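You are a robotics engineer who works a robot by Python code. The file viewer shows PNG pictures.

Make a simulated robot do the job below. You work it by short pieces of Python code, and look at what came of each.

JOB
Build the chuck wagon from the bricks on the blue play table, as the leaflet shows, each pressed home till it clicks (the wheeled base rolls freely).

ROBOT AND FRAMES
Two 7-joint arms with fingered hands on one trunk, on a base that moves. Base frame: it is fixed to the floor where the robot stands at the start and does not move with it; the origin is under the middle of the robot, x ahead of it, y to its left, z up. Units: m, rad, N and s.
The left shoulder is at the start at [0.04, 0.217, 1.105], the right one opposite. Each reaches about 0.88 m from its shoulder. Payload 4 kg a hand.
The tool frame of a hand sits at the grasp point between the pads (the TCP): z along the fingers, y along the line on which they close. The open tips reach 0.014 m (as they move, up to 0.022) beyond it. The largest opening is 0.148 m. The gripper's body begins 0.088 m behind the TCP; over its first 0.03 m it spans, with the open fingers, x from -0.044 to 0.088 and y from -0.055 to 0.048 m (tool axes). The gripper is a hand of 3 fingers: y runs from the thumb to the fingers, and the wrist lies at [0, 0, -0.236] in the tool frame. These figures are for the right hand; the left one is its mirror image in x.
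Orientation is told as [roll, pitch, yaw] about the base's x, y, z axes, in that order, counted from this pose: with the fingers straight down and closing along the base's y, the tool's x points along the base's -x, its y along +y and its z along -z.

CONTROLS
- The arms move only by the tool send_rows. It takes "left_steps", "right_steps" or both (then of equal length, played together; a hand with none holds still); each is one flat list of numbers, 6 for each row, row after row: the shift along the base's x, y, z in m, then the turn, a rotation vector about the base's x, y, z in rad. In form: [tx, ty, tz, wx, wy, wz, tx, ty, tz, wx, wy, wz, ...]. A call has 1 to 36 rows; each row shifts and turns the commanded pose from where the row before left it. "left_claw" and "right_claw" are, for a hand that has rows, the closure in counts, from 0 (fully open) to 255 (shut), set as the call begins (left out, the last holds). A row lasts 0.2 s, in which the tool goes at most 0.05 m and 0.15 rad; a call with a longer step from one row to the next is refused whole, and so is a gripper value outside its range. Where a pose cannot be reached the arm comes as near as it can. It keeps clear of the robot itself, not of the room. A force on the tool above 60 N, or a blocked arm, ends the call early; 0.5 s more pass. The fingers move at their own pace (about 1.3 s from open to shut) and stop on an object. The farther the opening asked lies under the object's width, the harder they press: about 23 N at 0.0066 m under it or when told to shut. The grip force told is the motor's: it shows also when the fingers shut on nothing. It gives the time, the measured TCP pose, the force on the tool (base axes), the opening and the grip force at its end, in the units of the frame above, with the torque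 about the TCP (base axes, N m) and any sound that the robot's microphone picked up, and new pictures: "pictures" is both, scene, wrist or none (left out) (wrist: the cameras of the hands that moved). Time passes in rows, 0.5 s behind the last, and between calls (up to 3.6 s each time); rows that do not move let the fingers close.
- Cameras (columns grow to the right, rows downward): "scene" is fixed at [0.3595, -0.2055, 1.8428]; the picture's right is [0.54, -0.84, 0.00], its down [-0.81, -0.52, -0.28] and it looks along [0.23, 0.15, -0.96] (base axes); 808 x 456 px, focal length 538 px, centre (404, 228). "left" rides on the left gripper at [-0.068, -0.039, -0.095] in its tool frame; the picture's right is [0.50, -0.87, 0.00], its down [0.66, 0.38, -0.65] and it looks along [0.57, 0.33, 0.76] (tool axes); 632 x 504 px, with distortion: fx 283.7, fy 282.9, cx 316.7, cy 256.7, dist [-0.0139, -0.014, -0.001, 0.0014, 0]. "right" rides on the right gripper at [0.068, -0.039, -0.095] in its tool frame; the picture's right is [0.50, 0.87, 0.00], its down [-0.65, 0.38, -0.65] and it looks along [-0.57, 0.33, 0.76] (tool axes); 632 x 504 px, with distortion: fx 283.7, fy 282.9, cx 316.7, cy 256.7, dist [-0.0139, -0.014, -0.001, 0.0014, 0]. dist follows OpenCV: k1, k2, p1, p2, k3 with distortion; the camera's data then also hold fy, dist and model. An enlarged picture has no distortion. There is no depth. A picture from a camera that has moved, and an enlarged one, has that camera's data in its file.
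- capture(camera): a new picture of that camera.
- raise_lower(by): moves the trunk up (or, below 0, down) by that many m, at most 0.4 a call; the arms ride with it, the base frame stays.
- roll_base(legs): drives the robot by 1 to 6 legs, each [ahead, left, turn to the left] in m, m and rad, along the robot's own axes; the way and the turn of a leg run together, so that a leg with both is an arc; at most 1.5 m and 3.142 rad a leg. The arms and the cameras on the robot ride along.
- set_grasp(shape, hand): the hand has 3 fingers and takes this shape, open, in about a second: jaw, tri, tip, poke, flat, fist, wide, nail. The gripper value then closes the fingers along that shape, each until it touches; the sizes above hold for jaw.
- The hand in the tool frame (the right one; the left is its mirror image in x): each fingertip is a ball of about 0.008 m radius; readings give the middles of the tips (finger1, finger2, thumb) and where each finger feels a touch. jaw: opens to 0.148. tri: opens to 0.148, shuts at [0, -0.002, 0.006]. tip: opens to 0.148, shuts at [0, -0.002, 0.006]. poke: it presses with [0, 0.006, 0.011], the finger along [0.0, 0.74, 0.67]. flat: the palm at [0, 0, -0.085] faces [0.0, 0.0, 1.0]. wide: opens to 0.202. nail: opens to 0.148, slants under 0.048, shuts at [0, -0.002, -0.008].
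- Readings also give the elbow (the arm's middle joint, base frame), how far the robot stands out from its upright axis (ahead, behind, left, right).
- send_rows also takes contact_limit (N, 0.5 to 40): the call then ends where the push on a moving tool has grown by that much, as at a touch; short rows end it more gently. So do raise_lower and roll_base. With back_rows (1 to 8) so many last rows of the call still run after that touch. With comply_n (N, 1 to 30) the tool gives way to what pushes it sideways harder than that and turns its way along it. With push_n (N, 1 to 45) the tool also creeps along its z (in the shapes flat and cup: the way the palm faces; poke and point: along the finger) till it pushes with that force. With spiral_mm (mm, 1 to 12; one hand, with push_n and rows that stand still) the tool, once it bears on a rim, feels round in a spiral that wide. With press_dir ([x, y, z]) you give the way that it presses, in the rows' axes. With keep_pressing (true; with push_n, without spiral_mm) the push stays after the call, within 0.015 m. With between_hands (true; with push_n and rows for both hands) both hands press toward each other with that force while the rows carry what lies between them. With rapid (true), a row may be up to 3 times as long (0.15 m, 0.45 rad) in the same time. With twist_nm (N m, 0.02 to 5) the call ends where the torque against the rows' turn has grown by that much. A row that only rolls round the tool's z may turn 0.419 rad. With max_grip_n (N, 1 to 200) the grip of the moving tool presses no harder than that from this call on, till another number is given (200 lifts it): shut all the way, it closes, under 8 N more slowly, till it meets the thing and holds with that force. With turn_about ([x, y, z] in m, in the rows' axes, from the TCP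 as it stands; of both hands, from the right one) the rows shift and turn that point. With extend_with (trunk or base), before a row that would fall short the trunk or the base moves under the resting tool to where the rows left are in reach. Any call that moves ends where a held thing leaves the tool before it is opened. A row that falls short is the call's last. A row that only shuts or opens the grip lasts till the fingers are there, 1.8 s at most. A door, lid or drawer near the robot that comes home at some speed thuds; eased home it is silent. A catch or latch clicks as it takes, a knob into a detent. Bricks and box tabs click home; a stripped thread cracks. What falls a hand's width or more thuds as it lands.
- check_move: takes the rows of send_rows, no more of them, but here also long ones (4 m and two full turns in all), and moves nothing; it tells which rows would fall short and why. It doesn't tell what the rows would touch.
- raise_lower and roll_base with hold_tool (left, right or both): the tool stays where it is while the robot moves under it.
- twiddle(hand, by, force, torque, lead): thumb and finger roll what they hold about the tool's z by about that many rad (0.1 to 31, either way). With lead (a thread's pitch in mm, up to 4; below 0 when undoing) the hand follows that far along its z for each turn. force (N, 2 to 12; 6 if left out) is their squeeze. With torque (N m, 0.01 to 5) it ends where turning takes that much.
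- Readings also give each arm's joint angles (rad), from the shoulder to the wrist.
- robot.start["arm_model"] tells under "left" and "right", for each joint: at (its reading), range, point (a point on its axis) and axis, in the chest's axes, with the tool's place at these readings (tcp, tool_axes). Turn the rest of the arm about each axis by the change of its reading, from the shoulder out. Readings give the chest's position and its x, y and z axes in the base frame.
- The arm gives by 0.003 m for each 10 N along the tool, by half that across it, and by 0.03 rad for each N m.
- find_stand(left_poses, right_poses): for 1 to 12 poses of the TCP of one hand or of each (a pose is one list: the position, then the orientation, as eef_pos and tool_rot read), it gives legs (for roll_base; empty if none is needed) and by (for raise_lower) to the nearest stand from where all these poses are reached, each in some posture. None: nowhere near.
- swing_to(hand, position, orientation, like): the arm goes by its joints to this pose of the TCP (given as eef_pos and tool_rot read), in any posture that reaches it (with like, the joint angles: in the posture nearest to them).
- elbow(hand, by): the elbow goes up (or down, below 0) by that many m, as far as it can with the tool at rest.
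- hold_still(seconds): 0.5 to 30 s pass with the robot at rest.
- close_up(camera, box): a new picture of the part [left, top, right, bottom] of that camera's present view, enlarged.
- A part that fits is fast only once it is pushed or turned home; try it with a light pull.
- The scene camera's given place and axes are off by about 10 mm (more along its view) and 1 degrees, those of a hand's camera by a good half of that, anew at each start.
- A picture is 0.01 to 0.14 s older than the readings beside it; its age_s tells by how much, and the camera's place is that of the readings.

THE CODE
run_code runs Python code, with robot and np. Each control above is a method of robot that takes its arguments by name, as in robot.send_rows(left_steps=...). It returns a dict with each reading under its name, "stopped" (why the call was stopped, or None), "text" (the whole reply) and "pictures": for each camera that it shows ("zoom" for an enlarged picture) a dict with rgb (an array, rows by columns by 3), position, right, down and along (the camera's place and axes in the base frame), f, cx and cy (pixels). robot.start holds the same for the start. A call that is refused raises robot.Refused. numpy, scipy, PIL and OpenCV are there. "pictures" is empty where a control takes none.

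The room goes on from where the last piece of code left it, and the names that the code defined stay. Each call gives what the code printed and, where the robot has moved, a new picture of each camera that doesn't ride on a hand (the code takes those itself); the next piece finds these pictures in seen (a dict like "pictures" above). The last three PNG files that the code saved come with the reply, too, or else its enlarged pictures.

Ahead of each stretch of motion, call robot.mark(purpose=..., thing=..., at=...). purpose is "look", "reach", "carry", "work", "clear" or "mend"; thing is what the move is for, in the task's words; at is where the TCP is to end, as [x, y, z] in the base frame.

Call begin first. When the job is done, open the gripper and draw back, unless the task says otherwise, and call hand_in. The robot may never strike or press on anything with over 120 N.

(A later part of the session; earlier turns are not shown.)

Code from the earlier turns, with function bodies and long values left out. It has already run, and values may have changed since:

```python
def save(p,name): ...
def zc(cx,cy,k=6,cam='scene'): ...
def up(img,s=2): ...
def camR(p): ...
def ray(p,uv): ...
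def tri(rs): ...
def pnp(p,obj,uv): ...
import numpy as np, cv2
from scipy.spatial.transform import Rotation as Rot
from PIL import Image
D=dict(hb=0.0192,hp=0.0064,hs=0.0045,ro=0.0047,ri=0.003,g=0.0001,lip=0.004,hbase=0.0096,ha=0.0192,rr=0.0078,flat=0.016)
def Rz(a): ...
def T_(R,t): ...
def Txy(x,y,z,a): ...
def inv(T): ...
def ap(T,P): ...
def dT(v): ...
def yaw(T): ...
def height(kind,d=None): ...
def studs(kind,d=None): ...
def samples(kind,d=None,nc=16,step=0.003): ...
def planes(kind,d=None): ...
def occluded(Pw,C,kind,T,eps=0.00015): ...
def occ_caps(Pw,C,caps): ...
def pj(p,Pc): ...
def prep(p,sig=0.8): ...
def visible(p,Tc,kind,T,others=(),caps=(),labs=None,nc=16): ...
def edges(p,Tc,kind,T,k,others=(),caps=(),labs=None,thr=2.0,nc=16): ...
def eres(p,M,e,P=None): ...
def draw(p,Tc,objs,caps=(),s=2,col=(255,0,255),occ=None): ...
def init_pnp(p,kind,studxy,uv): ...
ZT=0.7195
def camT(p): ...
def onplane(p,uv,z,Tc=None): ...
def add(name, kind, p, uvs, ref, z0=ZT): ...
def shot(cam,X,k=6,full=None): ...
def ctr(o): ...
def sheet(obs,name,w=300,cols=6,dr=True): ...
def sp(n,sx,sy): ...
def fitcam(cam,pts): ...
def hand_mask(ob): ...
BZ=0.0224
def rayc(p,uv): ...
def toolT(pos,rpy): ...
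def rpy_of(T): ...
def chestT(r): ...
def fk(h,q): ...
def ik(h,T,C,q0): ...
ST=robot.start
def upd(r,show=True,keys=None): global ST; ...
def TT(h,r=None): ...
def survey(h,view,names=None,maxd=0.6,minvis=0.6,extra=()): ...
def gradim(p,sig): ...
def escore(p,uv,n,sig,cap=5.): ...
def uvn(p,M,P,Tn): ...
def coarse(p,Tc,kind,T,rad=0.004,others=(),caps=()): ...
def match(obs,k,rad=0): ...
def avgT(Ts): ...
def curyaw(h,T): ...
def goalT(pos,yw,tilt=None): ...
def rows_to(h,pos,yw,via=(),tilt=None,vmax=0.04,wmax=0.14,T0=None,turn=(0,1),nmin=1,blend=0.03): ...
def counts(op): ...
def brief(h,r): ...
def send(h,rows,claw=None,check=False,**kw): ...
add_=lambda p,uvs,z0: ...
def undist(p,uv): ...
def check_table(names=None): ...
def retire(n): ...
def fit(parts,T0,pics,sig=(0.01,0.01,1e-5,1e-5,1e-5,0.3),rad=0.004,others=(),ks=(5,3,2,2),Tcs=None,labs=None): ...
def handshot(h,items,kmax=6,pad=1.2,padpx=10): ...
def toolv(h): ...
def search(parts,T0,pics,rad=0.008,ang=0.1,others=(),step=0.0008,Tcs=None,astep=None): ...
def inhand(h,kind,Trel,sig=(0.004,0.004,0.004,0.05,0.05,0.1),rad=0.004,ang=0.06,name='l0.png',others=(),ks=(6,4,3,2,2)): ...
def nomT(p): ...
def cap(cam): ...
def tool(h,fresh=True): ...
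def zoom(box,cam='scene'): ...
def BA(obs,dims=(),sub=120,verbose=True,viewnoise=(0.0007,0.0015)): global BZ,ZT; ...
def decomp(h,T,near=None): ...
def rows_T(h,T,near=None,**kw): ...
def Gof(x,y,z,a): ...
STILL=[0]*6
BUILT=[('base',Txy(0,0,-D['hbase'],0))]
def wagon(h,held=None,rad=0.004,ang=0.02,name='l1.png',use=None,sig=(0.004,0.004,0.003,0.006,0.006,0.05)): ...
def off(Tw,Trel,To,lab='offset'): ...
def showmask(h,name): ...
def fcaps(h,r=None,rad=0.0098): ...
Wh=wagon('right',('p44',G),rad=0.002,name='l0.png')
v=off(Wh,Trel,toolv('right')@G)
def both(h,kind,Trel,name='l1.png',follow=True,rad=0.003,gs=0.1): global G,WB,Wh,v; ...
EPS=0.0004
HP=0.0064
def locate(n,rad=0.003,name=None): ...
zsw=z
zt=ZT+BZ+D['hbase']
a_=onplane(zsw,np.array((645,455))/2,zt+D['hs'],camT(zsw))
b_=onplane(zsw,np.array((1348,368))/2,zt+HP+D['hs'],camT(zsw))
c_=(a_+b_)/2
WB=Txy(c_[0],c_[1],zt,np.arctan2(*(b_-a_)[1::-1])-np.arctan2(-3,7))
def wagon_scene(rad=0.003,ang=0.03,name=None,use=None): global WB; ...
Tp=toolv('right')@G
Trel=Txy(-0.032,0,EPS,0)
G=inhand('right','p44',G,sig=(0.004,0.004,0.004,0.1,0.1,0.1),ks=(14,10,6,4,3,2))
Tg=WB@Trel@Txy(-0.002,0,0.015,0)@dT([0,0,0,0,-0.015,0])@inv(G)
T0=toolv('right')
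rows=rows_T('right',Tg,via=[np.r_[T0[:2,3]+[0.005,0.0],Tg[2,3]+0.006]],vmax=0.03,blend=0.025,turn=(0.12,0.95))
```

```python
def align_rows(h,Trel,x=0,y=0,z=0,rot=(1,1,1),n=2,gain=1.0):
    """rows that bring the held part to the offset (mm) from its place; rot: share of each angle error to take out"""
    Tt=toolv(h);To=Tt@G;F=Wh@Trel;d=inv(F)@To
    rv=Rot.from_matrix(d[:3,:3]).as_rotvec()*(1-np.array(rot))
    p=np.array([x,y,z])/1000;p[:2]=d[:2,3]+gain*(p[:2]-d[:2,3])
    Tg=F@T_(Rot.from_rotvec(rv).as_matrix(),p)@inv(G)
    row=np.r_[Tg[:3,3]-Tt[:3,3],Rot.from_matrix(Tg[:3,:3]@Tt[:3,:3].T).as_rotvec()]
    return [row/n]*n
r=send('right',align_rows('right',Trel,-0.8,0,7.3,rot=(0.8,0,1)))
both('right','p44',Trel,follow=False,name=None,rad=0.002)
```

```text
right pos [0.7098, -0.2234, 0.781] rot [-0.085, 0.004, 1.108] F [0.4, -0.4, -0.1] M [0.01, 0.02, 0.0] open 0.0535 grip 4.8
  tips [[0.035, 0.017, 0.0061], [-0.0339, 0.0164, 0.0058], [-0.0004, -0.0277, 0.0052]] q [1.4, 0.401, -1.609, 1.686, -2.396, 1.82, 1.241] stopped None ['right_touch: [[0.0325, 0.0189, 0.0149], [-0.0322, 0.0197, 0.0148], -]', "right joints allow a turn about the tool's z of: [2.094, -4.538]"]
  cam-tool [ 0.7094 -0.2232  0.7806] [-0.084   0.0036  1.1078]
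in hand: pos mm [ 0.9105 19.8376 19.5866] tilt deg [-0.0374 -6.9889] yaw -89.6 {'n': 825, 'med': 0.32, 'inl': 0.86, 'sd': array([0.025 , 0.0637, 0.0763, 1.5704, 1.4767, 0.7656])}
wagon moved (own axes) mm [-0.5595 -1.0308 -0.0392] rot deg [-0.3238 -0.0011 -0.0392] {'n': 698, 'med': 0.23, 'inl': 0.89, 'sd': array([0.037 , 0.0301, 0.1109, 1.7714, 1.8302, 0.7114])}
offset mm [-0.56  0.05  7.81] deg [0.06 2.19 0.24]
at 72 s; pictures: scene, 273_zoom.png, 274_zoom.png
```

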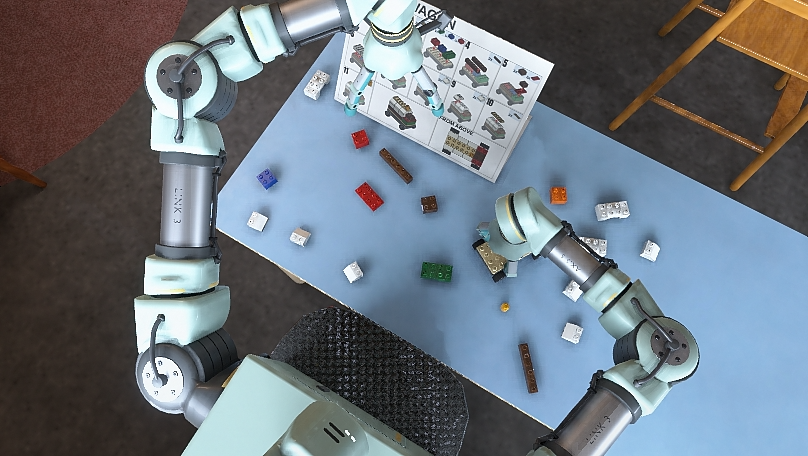

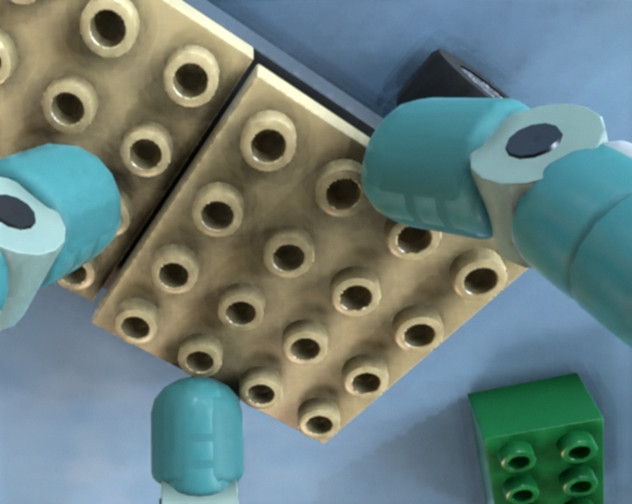

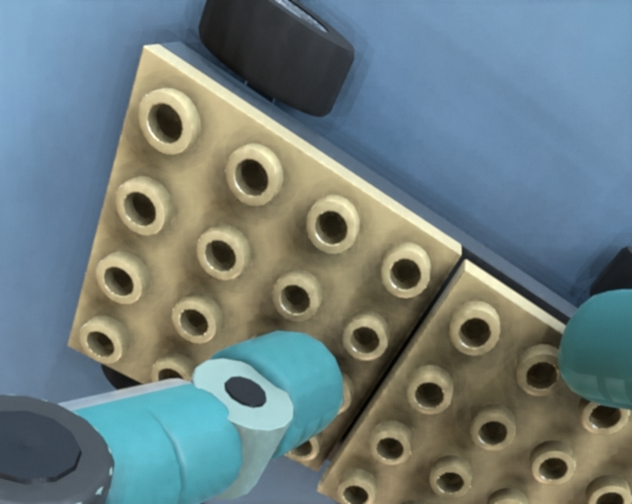

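```python
def setdown(h,mm,first=None,lim=3):
    rows=([first] if first is not None else [])+[[0,0,-0.001,0,0,0]]*int(mm)
    return send(h,rows,contact_limit=lim)
r=setdown('right',7,align_rows('right',Trel,-0.5,0,6.5,rot=(0,0,1),n=1)[0])
both('right','p44',Trel,follow=False,name=None,rad=0.002)
if np.abs(v[:2]).max()<0.8 and v[2]<4.6:
    robot.mark(purpose='work',thing='press the second tan plate home',at=[0.71,-0.223,0.772])
    r=send('right',[STILL]*9,push_n=43,press_dir=[0,0,-1],max_grip_n=8)
    both('right','p44',Trel)
```

```text
right pos [0.7098, -0.2226, 0.7763] rot [-0.082, 0.003, 1.099] F [-0.7, -0.7, 0.8] M [-0.04, 0.03, 0.0] open 0.0537 grip 4.8
  tips [[0.0344, 0.0161, 0.0059], [-0.0345, 0.0161, 0.006], [-0.0004, -0.0277, 0.0052]] q [1.393, 0.398, -1.611, 1.677, -2.4, 1.817, 1.248] stopped stopped in row 7 (right hand): the force on the tool changed by as much as was asked; the commanded pose now lies on the row's line, as far along as the tool got ['right_touch: [[0.0319, 0.0188, 0.0138], [-0.0315, 0.0199, 0.0138], -]', "right joints allow a turn about the tool's z of: [2.094, -4.538]", "stopped in row 7 (right hand): the force on the tool changed by as much as was asked; the commanded pose now lies on the row's line, as far along as the tool got"]
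  cam-tool [ 0.7102 -0.2225  0.7767] [-0.0825  0.005   1.0988]
in hand: pos mm [ 1.0915 19.2916 19.3532] tilt deg [-0.1468 -4.7042] yaw -89.58 {'n': 808, 'med': 0.3, 'inl': 0.88, 'sd': array([0.0244, 0.0628, 0.0763, 1.5091, 1.4476, 0.7678])}
wagon moved (own axes) mm [0.8139 0.3889 0.0485] rot deg [-0.2677  0.0045 -0.0179] {'n': 698, 'med': 0.23, 'inl': 0.88, 'sd': array([0.036 , 0.0298, 0.1045, 1.72  , 1.7727, 0.7056])}
offset mm [-0.54  0.68  4.14] deg [-0.16 -0.02 -0.27]
right pos [0.7119, -0.221, 0.772] rot [-0.092, -0.004, 1.093] F [-2.5, -4.5, 42.4] M [-0.17, 0.13, -0.05] open 0.0547 grip 8.2
  tips [[0.0355, 0.0104, 0.0034], [-0.0335, 0.0108, 0.003], [-0.0002, -0.0253, 0.0027]] q [1.379, 0.391, -1.611, 1.656, -2.412, 1.801, 1.248] stopped None ['right_touch: [[0.0337, 0.0125, 0.0102], [-0.0296, 0.0128, 0.0105], [-0.0035, -0.0257, 0.0117]]', "right joints allow a turn about the tool's z of: [2.094, -4.538]"]
  cam-tool [ 0.7109 -0.2205  0.7715] [-0.0921 -0.0029  1.0946]
in hand: pos mm [ 2.5419 13.1685 14.9039] tilt deg [-0.4658 -5.3306] yaw -89.85 {'n': 800, 'med': 0.32, 'inl': 0.86, 'sd': array([0.0213, 0.0584, 0.0697, 1.4396, 1.3752, 0.7258])}
wagon moved (own axes) mm [ 0.0333  0.7623 -0.3572] rot deg [-0.2453  0.0832  0.0322] {'n': 677, 'med': 0.24, 'inl': 0.87, 'sd': array([0.0469, 0.0299, 0.1357, 1.9964, 1.9047, 0.7447])}
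offset mm [-0.58  0.75  4.07] deg [-0.05 -0.02 -0.28]
at 76 s; pictures: scene, l1.png
```

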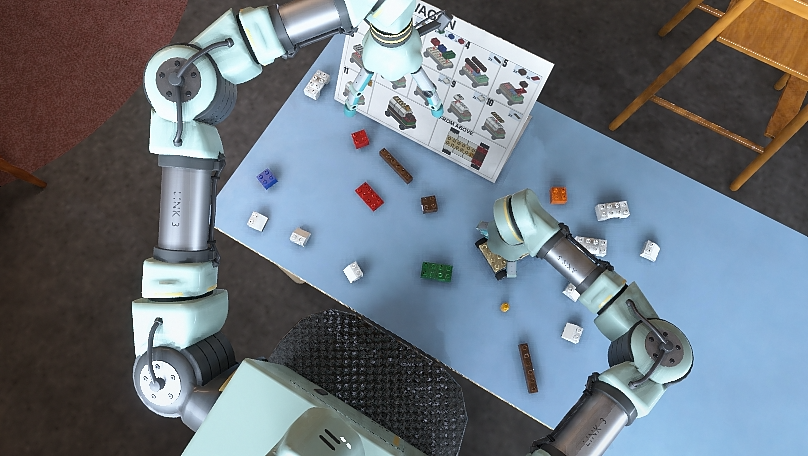

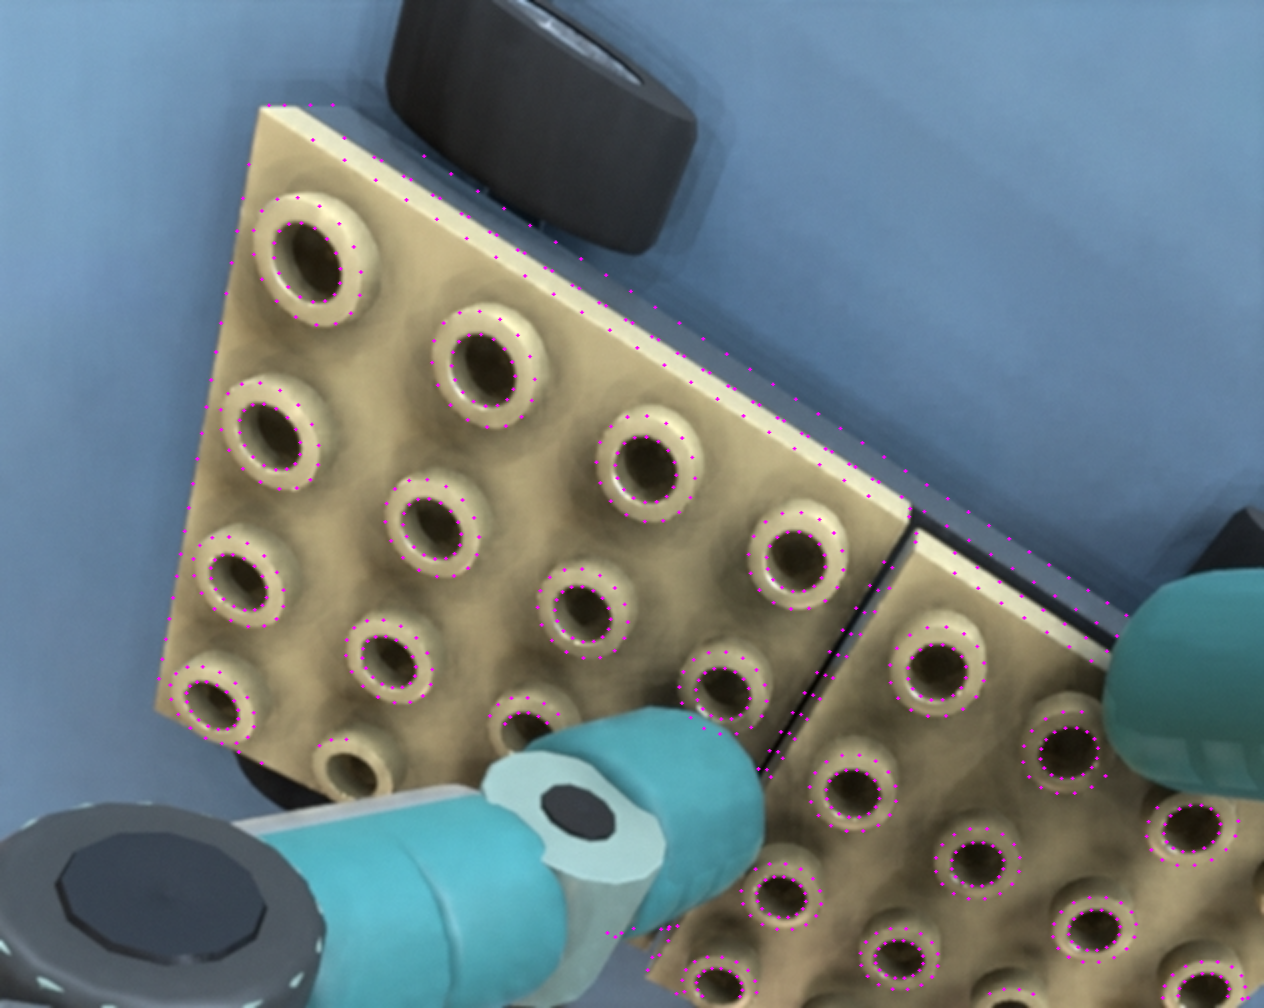

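```python
r=send('right',[STILL]*6,push_n=1.5,press_dir=[0,0,-1],max_grip_n=4)
G[:3,3]=[0.0012,0.019,0.019]
both('right','p44',Trel,rad=0.005)
```

```text
right pos [0.7101, -0.2222, 0.7758] rot [-0.08, 0.004, 1.099] F [0.1, 0.7, 2.8] M [-0.01, 0.01, 0.01] open 0.0549 grip 4.3
  tips [[0.035, 0.016, 0.0062], [-0.0342, 0.0165, 0.0064], [0.0002, -0.0295, 0.0038]] q [1.391, 0.398, -1.611, 1.674, -2.4, 1.812, 1.248] stopped None ['right_touch: [[0.0311, 0.0187, 0.0118], [-0.0308, 0.0181, 0.0134], -]', "right joints allow a turn about the tool's z of: [2.094, -4.538]"]
  cam-tool [ 0.7098 -0.2221  0.7757] [-0.0816  0.0033  1.099 ]
in hand: pos mm [ 1.2182 18.7044 18.1744] tilt deg [-0.1091 -4.7298] yaw -89.61 {'n': 815, 'med': 0.3, 'inl': 0.88, 'sd': array([0.0238, 0.0607, 0.073 , 1.4568, 1.4134, 0.7369])}
wagon moved (own axes) mm [-0.0026 -0.7076  0.5571] rot deg [-0.2315  0.0498 -0.0021] {'n': 685, 'med': 0.23, 'inl': 0.87, 'sd': array([0.0359, 0.0293, 0.1008, 1.6944, 1.7499, 0.712 ])}
offset mm [-0.58  0.74  4.15] deg [-0.07  0.01 -0.27]
at 77 s; pictures: scene, l1.png
```

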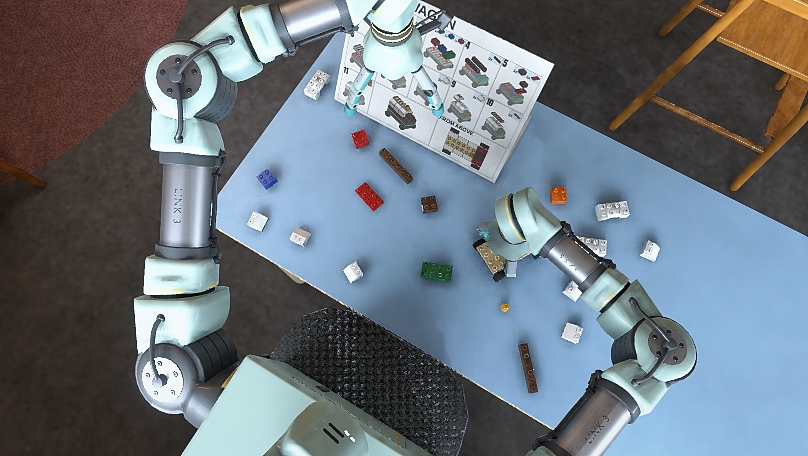

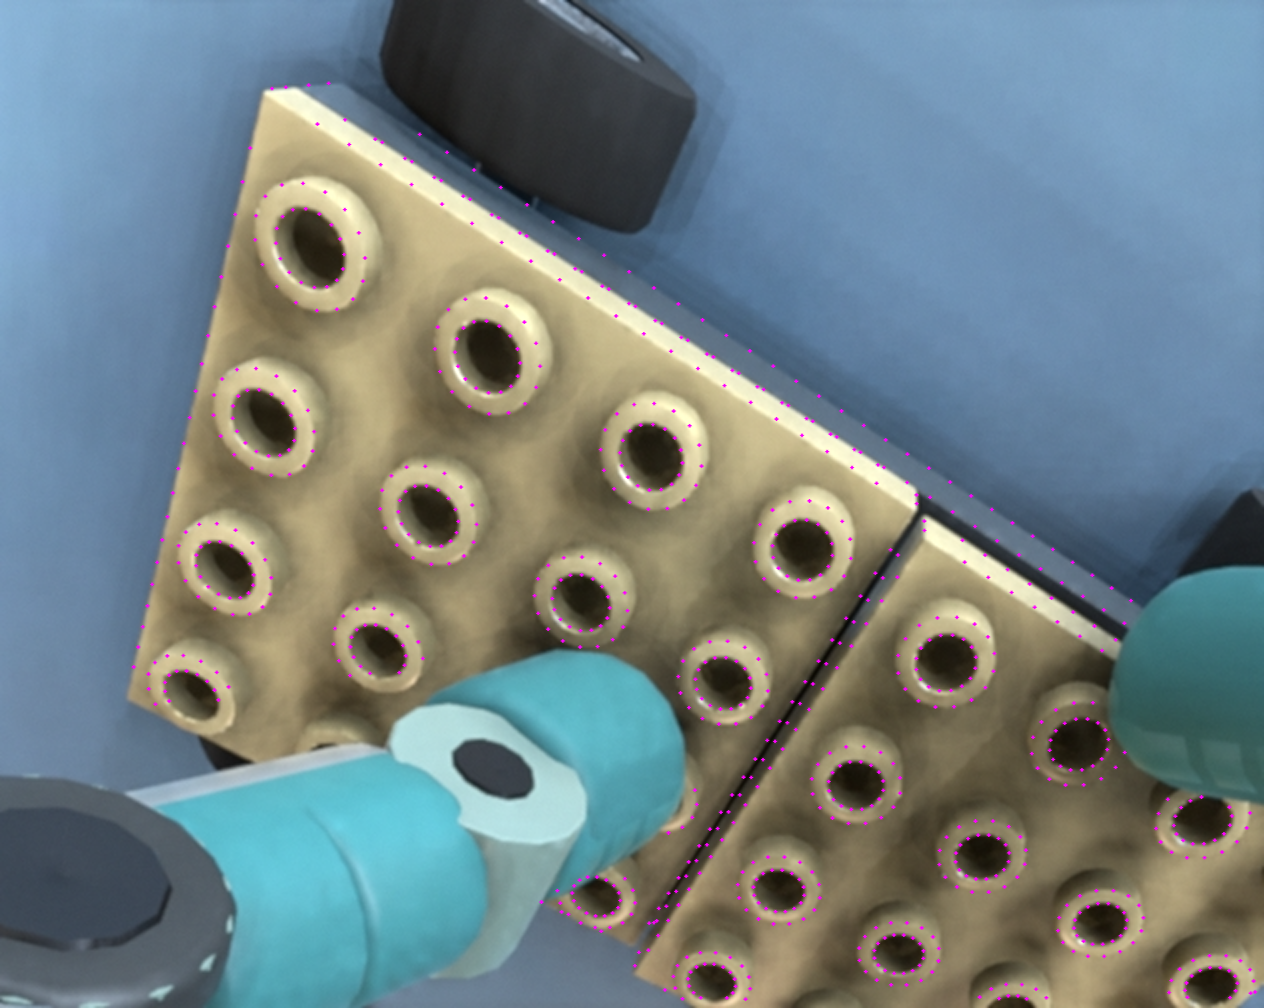

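```python
Tp=toolv('right')@G
robot.mark(purpose='work',thing='press the second tan plate home from the top',at=[float(Tp[0,3]),float(Tp[1,3]),0.776])
r=send('right',[STILL,[0,0,0.004,0,0,0],[0,0,0.006,0,0,0]],claw=counts(0.068))
Tg=Tp@inv(Gof(0,-1.5,15+10.1+5,-90))
r=send('right',rows_T('right',Tg,vmax=0.01,nmin=4),claw=255,max_grip_n=20)
G=inv(toolv('right'))@Tp
both('right','p44',Trel,follow=False)
Image.fromarray(up(zc(330,225,3.5,'right')['rgb'])).save('l2.png')
```

```text
right pos [0.7095, -0.2223, 0.7843] rot [-0.082, 0.004, 1.099] F [0.4, -0.2, 0.4] M [-0.02, 0.01, 0.01] open 0.0674 grip 0.0
  tips [[0.0365, 0.0202, 0.0062], [-0.037, 0.0216, 0.0065], [-0.0004, -0.041, 0.0058]] q [1.408, 0.401, -1.607, 1.689, -2.391, 1.827, 1.248] stopped None ["right joints allow a turn about the tool's z of: [2.094, -4.538]"]
  cam-tool [ 0.7092 -0.2225  0.7847] [-0.0827  0.0034  1.099 ]
right pos [0.6928, -0.2144, 0.7865] rot [-0.005, 0.009, 1.091] F [0.4, 0.0, -0.2] M [-0.02, 0.0, -0.01] open 0.0295 grip 0.0
  tips [[0.0245, 0.0141, 0.0065], [-0.021, 0.0121, 0.0059], [0.0004, -0.021, 0.0054]] q [1.393, 0.401, -1.578, 1.688, -2.33, 1.841, 1.239] stopped None ["right joints allow a turn about the tool's z of: [2.094, -4.363]"]
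  cam-tool [ 0.6926 -0.2152  0.786 ] [-0.0047  0.0091  1.0915]
in hand: pos mm [-0.3456  4.0075 29.7135] tilt deg [ 0.1055 -0.0408] yaw -90.08 {'n': 481, 'med': 0.39, 'inl': 0.76, 'sd': array([0.0426, 0.0941, 0.1334, 2.5149, 3.1766, 1.0097])}
wagon moved (own axes) mm [-5.336  -0.0073 -0.0049] rot deg [-0.2913  0.0203  0.0201] {'n': 783, 'med': 0.24, 'inl': 0.91, 'sd': array([0.0472, 0.032 , 0.14  , 2.1463, 2.0778, 0.7604])}
offset mm [-0.4   0.46  4.41] deg [-0.13 -0.25 -0.24]
at 81 s; pictures: scene, l1.png, l2.png
```

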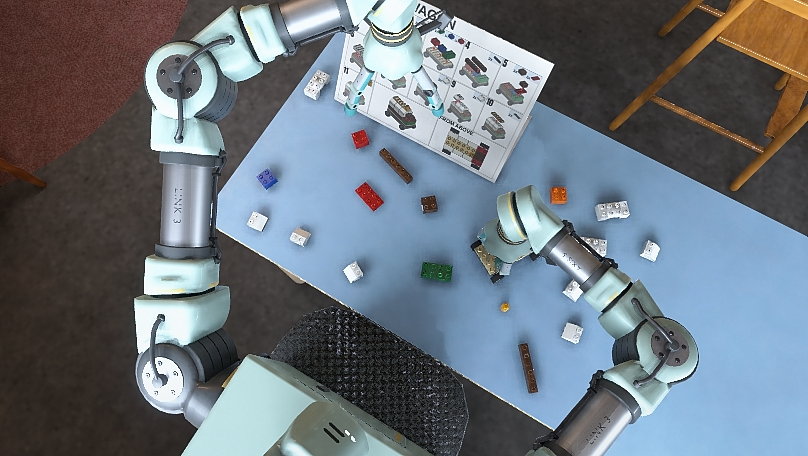

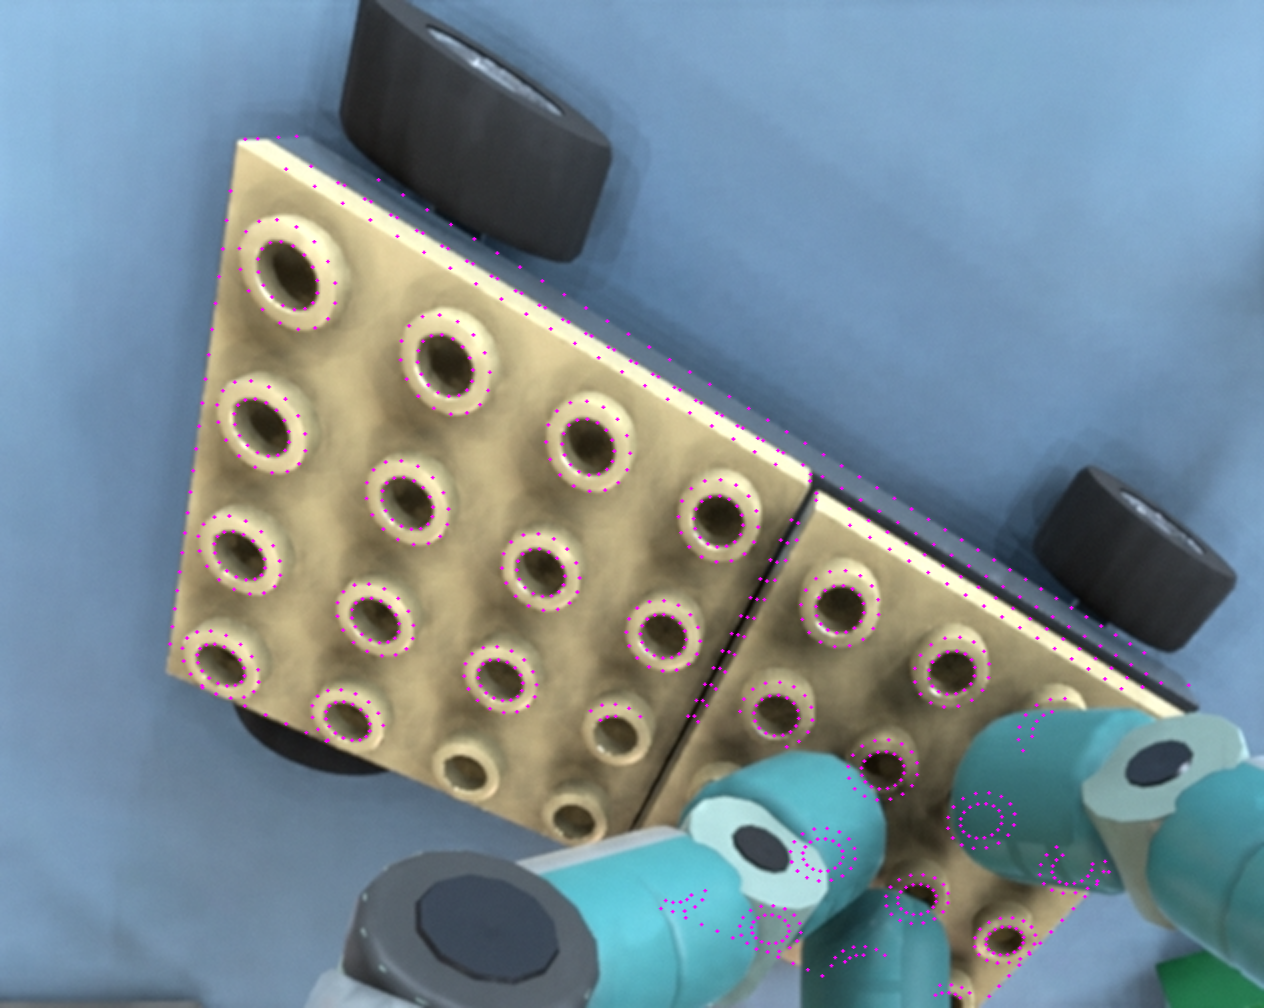

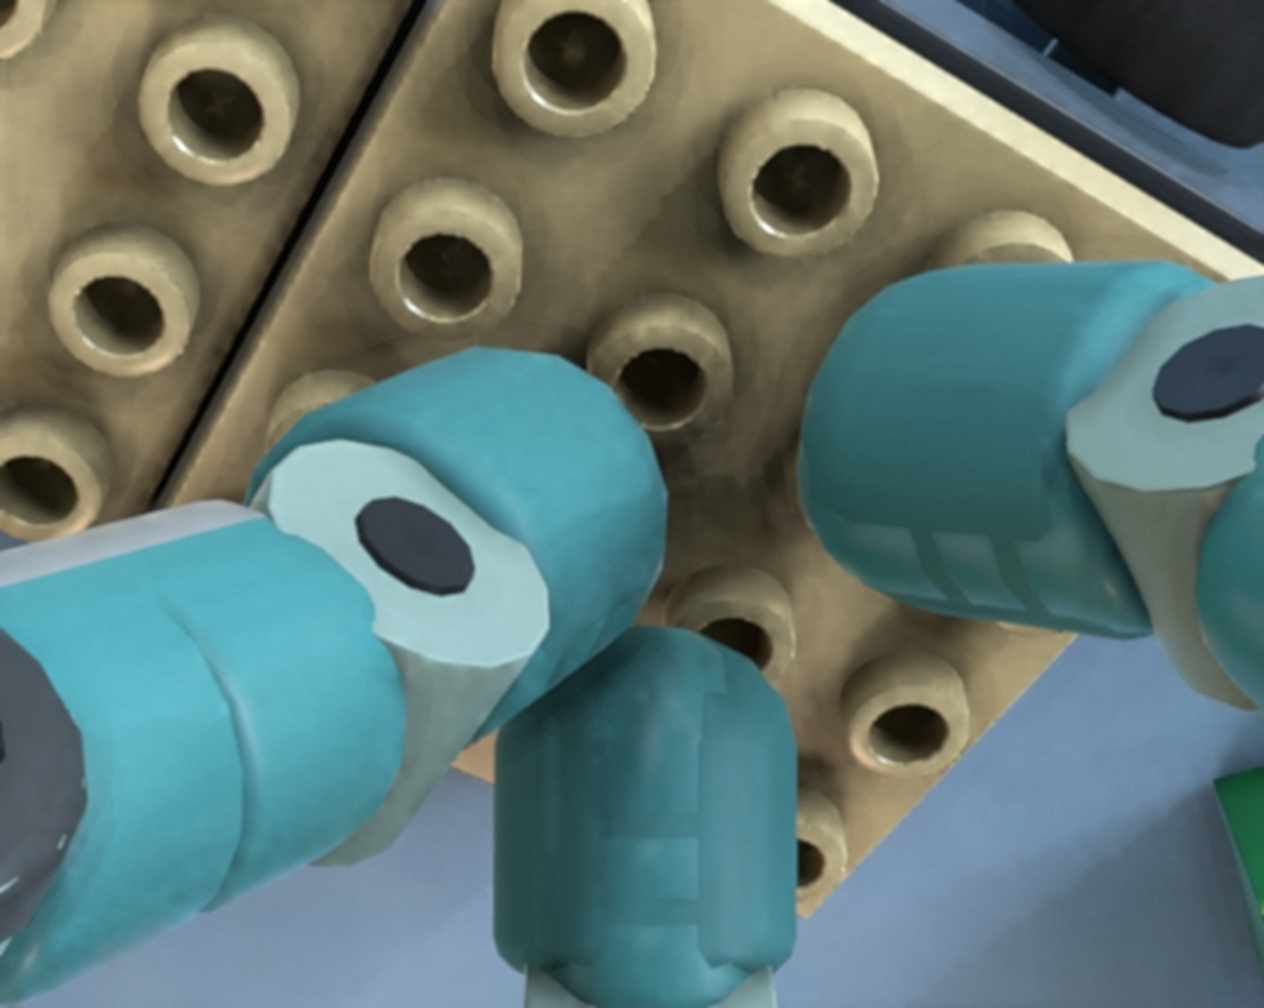

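```python
Tp=toolv('right')@G
r=send('right',list(rows_T('right',Tp@inv(Gof(0.3,-1.5,15+10.1+2.5,-90)),vmax=0.004))+[STILL]*2)
G=inv(toolv('right'))@Tp
Image.fromarray(up(zc(330,225,3.5,'right')['rgb'])).save('l2.png')
tips=np.array(ST['right_fingertips'])
if np.linalg.norm(tips[:,:2],axis=1).max()<0.012:
    r=send('right',[STILL]*10,push_n=43,press_dir=[0,0,-1])
    G[2,3]=0.023
    Wh=wagon('right',rad=0.006,use=BUILT[:2]);WB=Txy(*Wh[:3,3],yaw(Wh))
```

```text
right pos [0.6902, -0.2124, 0.7827] rot [-0.005, 0.009, 1.091] F [0.3, -1.6, -0.5] M [0.01, 0.01, -0.03] open 0.0 grip 19.6
  tips [[0.0059, 0.004, 0.0048], [-0.0053, 0.005, 0.0069], [-0.0003, -0.0043, 0.0058]] q [1.388, 0.396, -1.58, 1.7, -2.339, 1.841, 1.257] stopped None ["right joints allow a turn about the tool's z of: [2.094, -4.363]"]
  cam-tool [ 0.6891 -0.2119  0.7829] [-0.0048  0.009   1.0908]
right pos [0.69, -0.2117, 0.7798] rot [-0.006, -0.004, 1.088] F [-4.2, -7.2, 43.0] M [0.03, 0.11, -0.03] open 0.0 grip 19.8
  tips [[0.0059, 0.004, 0.0048], [-0.0041, 0.0045, 0.0055], [0.0, -0.0027, 0.0042]] q [1.374, 0.394, -1.578, 1.681, -2.342, 1.824, 1.251] stopped None ["right joints allow a turn about the tool's z of: [2.094, -4.538]"]
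  cam-tool [ 0.6898 -0.2114  0.7798] [-0.0078 -0.0032  1.0884]
wagon moved (own axes) mm [ 0.6396  0.5883 -0.5068] rot deg [-0.2125 -0.0255 -0.0101] {'n': 1117, 'med': 0.3, 'inl': 0.81, 'sd': array([0.0342, 0.0269, 0.0852, 1.7254, 1.432 , 0.6583])}
at 84 s; pictures: scene, l2.png, l1.png
```

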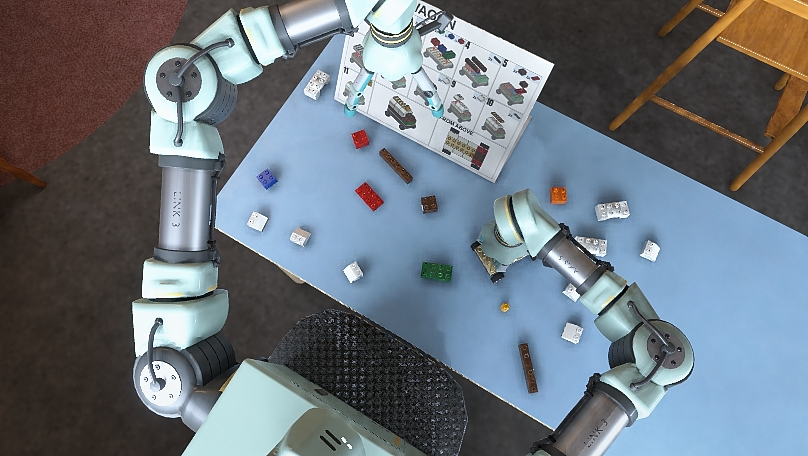

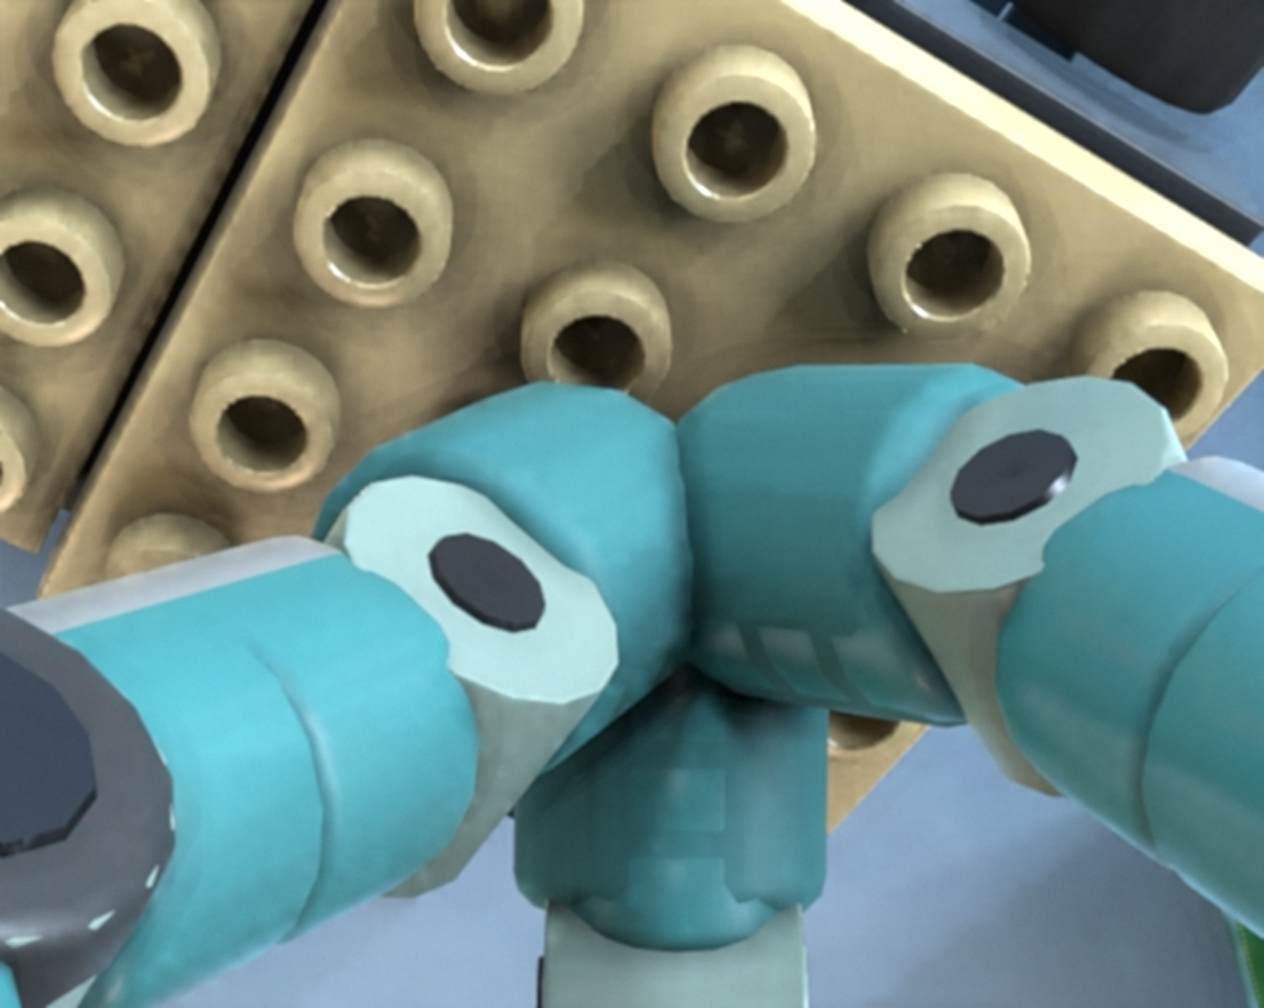

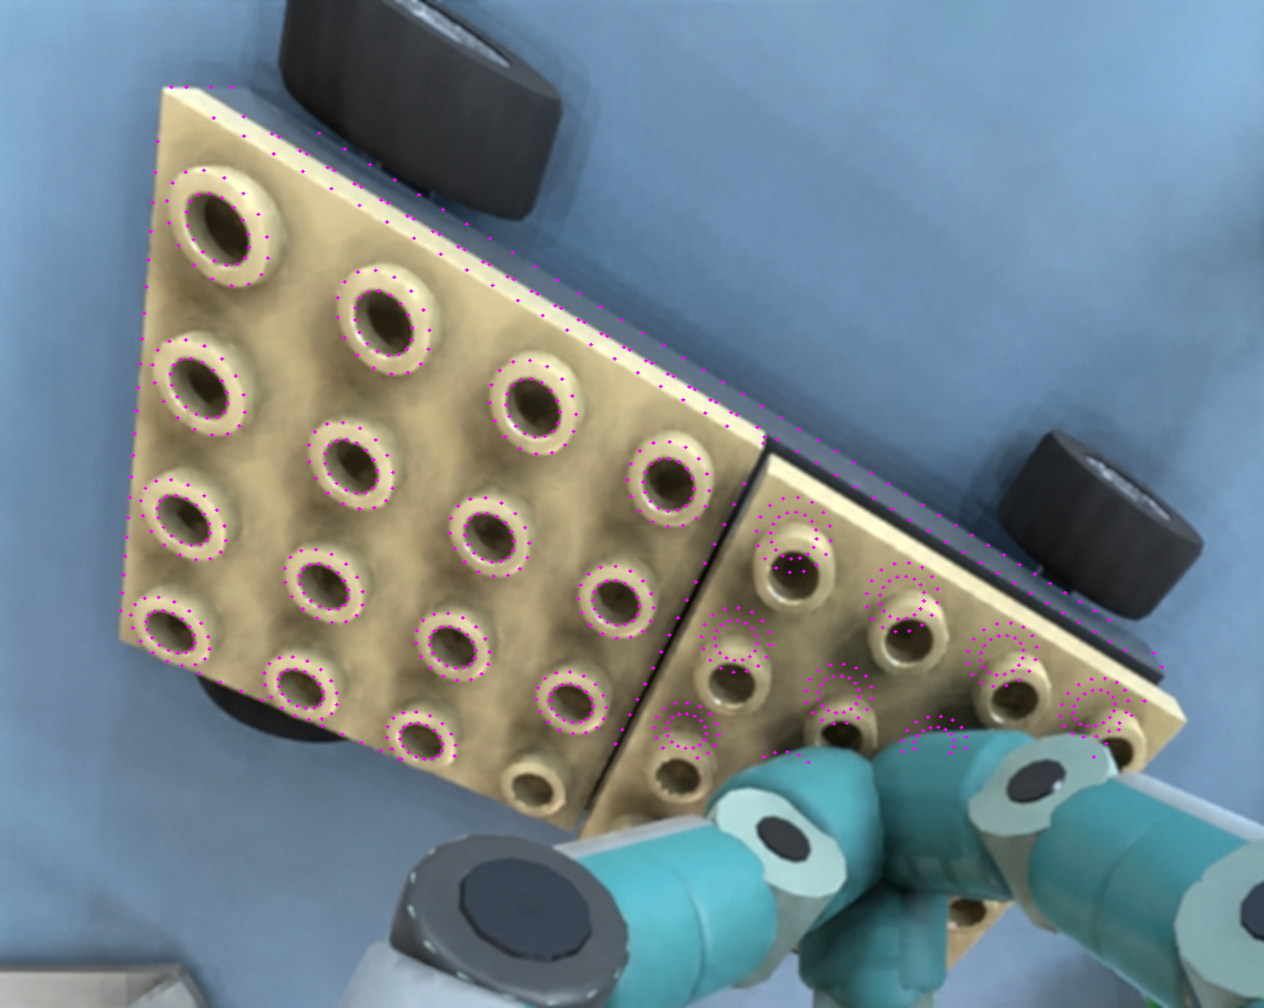

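```python
print(ST['text'][ST['text'].find('right_eef'):])
G=inv(toolv('right'))@Wh@Trel@Txy(-0.0004,0.0005,0.004,0)
both('right','p44',Trel,follow=False,rad=0.0015,gs=0.01)
```

```text
right_eef_pos: [0.69, -0.2117, 0.7798]
right_tool_rot: [-0.006, -0.004, 1.088]
right_wrist_force: [-4.2, -7.2, 43.0]
right_mean force: [-2.29, -4.72, 30.83]
right_ft_torque: [0.03, 0.11, -0.03]
right_opening: 0.0
right_gripper_force: 19.8
right_shape: jaw
right_fingertips: [[0.0059, 0.004, 0.0048], [-0.0041, 0.0045, 0.0055], [0.0, -0.0027, 0.0042]]
right_joint angles: [1.374, 0.394, -1.578, 1.681, -2.342, 1.824, 1.251]
right_elbow: [0.5955, -0.4749, 1.0388]
right joints allow a turn about the tool's z of: [2.094, -4.538]
trunk travel left (down, up): [-0.278, 0.228]
robot x, y, heading: [0.1966, -0.1635, 0.049]
stands out: [0.668, 0.276, 0.447, 0.389]
chest position: [0.1979, -0.165, 1.1068]
chest axes: [[0.9987, 0.05, -0.0003], [-0.05, 0.9987, 0.0], [0.0003, 0.0, 1.0]]
in hand: pos mm [ 1.2757 -0.742  24.101 ] tilt deg [-0.6501 -0.1808] yaw -90.12 {'n': 353, 'med': 0.44, 'inl': 0.76, 'sd': array([0.0559, 0.0759, 0.1473, 3.4415, 3.6414, 1.4436])}
wagon moved (own axes) mm [-0.0006 -0.0003  0.0521] rot deg [-0.2191  0.0066 -0.0102] {'n': 880, 'med': 0.25, 'inl': 0.91, 'sd': array([0.0428, 0.0296, 0.1118, 1.7687, 1.782 , 0.7011])}
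offset mm [-0.45  0.61  4.31] deg [-0.25 -0.27 -0.36]
at 84 s; pictures: l1.png
```

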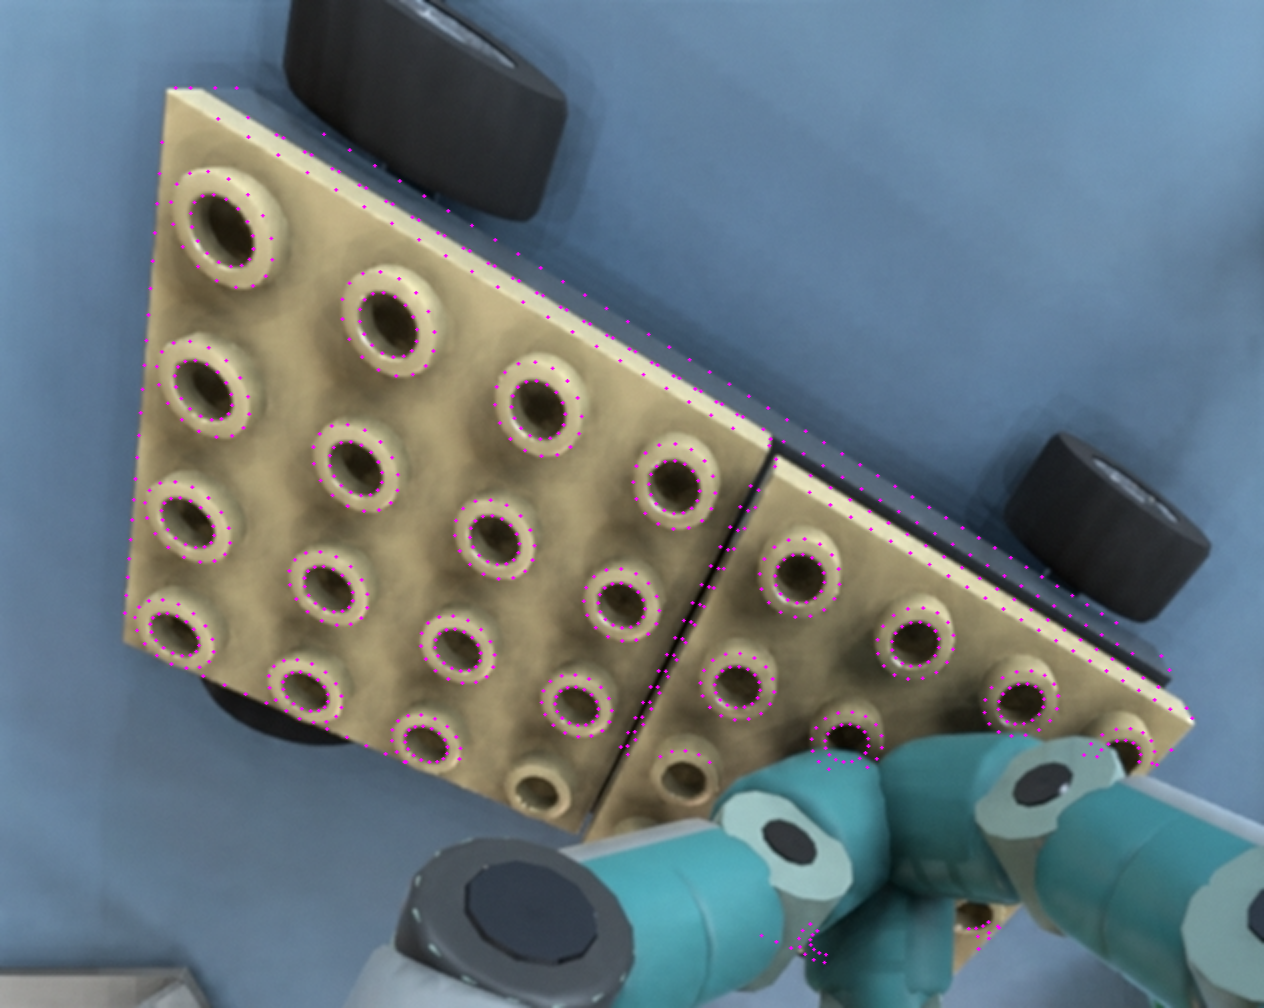

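```python
robot.mark(purpose='mend',thing='slide the second tan plate onto its studs',at=[0.689,-0.213,0.78])
ey=WB[:3,1]
r=send('right',[STILL]*3+[np.r_[-0.0005*ey,0,0,0]]*3,push_n=8,press_dir=[0,0,-1])
print('F wagon',WB[:3,:3].T@np.array(ST['right_wrist_force']))
both('right','p44',Trel,rad=0.002,gs=0.01)
```

```text
right pos [0.689, -0.2112, 0.7799] rot [-0.005, 0.004, 1.09] F [2.2, 1.0, 9.0] M [0.04, 0.02, -0.05] open 0.0 grip 20.0
  tips [[0.0059, 0.004, 0.0048], [-0.0041, 0.0045, 0.0055], [0.0002, -0.0046, 0.0052]] q [1.381, 0.398, -1.581, 1.698, -2.342, 1.831, 1.26] stopped None ["right joints allow a turn about the tool's z of: [2.094, -4.538]"]
  cam-tool [ 0.6886 -0.2121  0.78  ] [-0.0051  0.0047  1.0905]
F wagon [1.5011 1.8939 9.    ]
in hand: pos mm [ 0.9457 -1.0611 24.749 ] tilt deg [-0.4235 -0.1683] yaw -89.93 {'n': 341, 'med': 0.4, 'inl': 0.79, 'sd': array([0.0534, 0.0719, 0.1409, 3.3571, 3.3745, 1.3473])}
wagon moved (own axes) mm [-0.0365 -1.0186 -0.4857] rot deg [-0.262   0.0827 -0.0733] {'n': 858, 'med': 0.26, 'inl': 0.9, 'sd': array([0.0441, 0.0295, 0.1187, 1.8639, 1.835 , 0.7075])}
offset mm [-0.42  0.59  4.28] deg [-0.43 -0.21 -0.36]
at 86 s; pictures: scene, l1.png
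```

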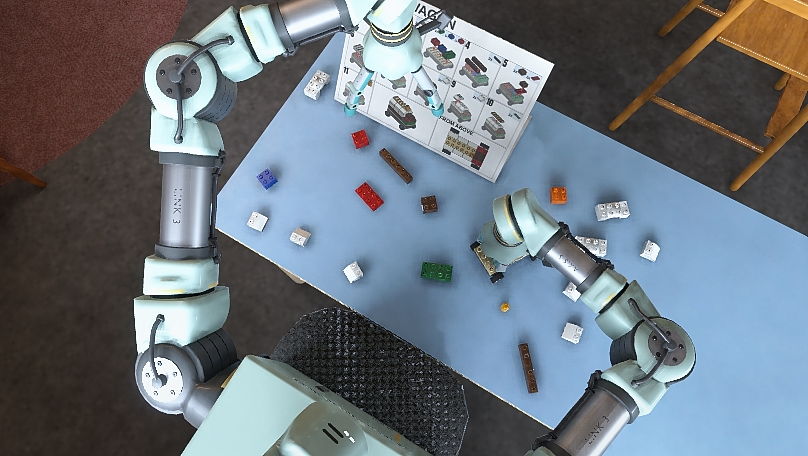

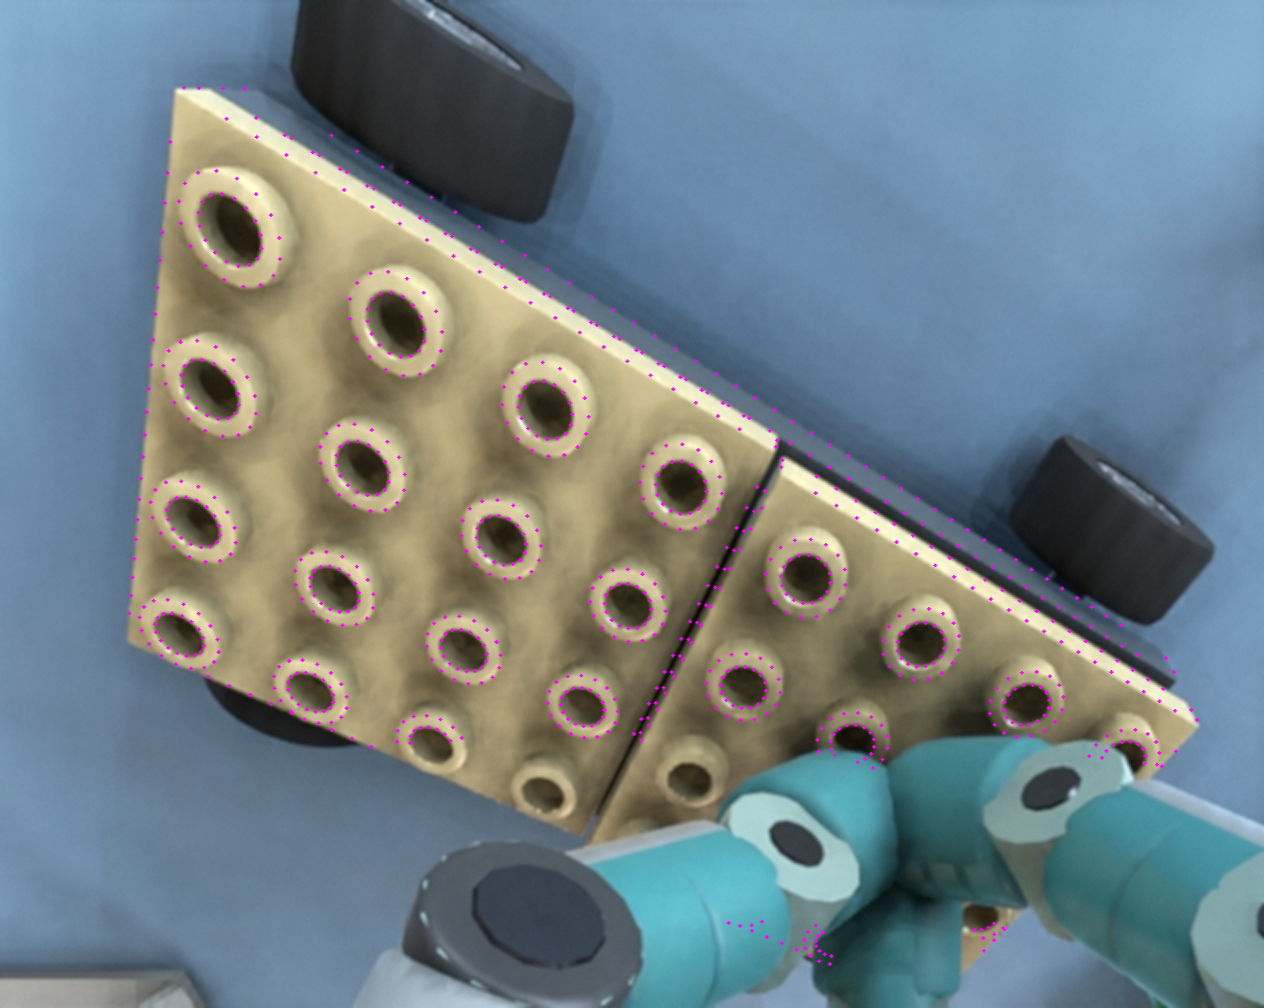

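```python
r=send('right',[np.r_[-0.0005*ey,0,0,0]]*3+[STILL]*2,push_n=5,press_dir=[0,0,-1])
print('F wagon',WB[:3,:3].T@np.array(ST['right_wrist_force']),ST.get('right_mean force'))
both('right','p44',Trel,rad=0.002,gs=0.01)
```

```text
right pos [0.6872, -0.2141, 0.7798] rot [-0.005, 0.006, 1.09] F [1.1, 1.8, 4.2] M [0.02, -0.01, -0.01] open 0.0 grip 19.7
  tips [[0.0059, 0.004, 0.0048], [-0.0045, 0.0052, 0.0055], [0.0002, -0.0046, 0.0052]] q [1.381, 0.403, -1.583, 1.705, -2.342, 1.833, 1.262] stopped None ["right joints allow a turn about the tool's z of: [2.094, -4.538]"]
  cam-tool [ 0.6876 -0.2142  0.7802] [-0.0052  0.0061  1.0902]
F wagon [0.1545 2.1038 4.2   ] [0.97, 1.32, 4.61]
in hand: pos mm [-0.8553 -1.9686 25.1864] tilt deg [-0.399  -0.2208] yaw -90.4 {'n': 334, 'med': 0.4, 'inl': 0.78, 'sd': array([0.0512, 0.0712, 0.134 , 3.3468, 3.4442, 1.3823])}
wagon moved (own axes) mm [-0.3941  0.2262  0.6421] rot deg [-0.2582 -0.0293 -0.0009] {'n': 840, 'med': 0.25, 'inl': 0.9, 'sd': array([0.0469, 0.0305, 0.1228, 1.9057, 1.8176, 0.6969])}
offset mm [-0.02 -0.25  3.52] deg [-0.49 -0.04  0.1 ]
at 87 s; pictures: scene, l1.png
```

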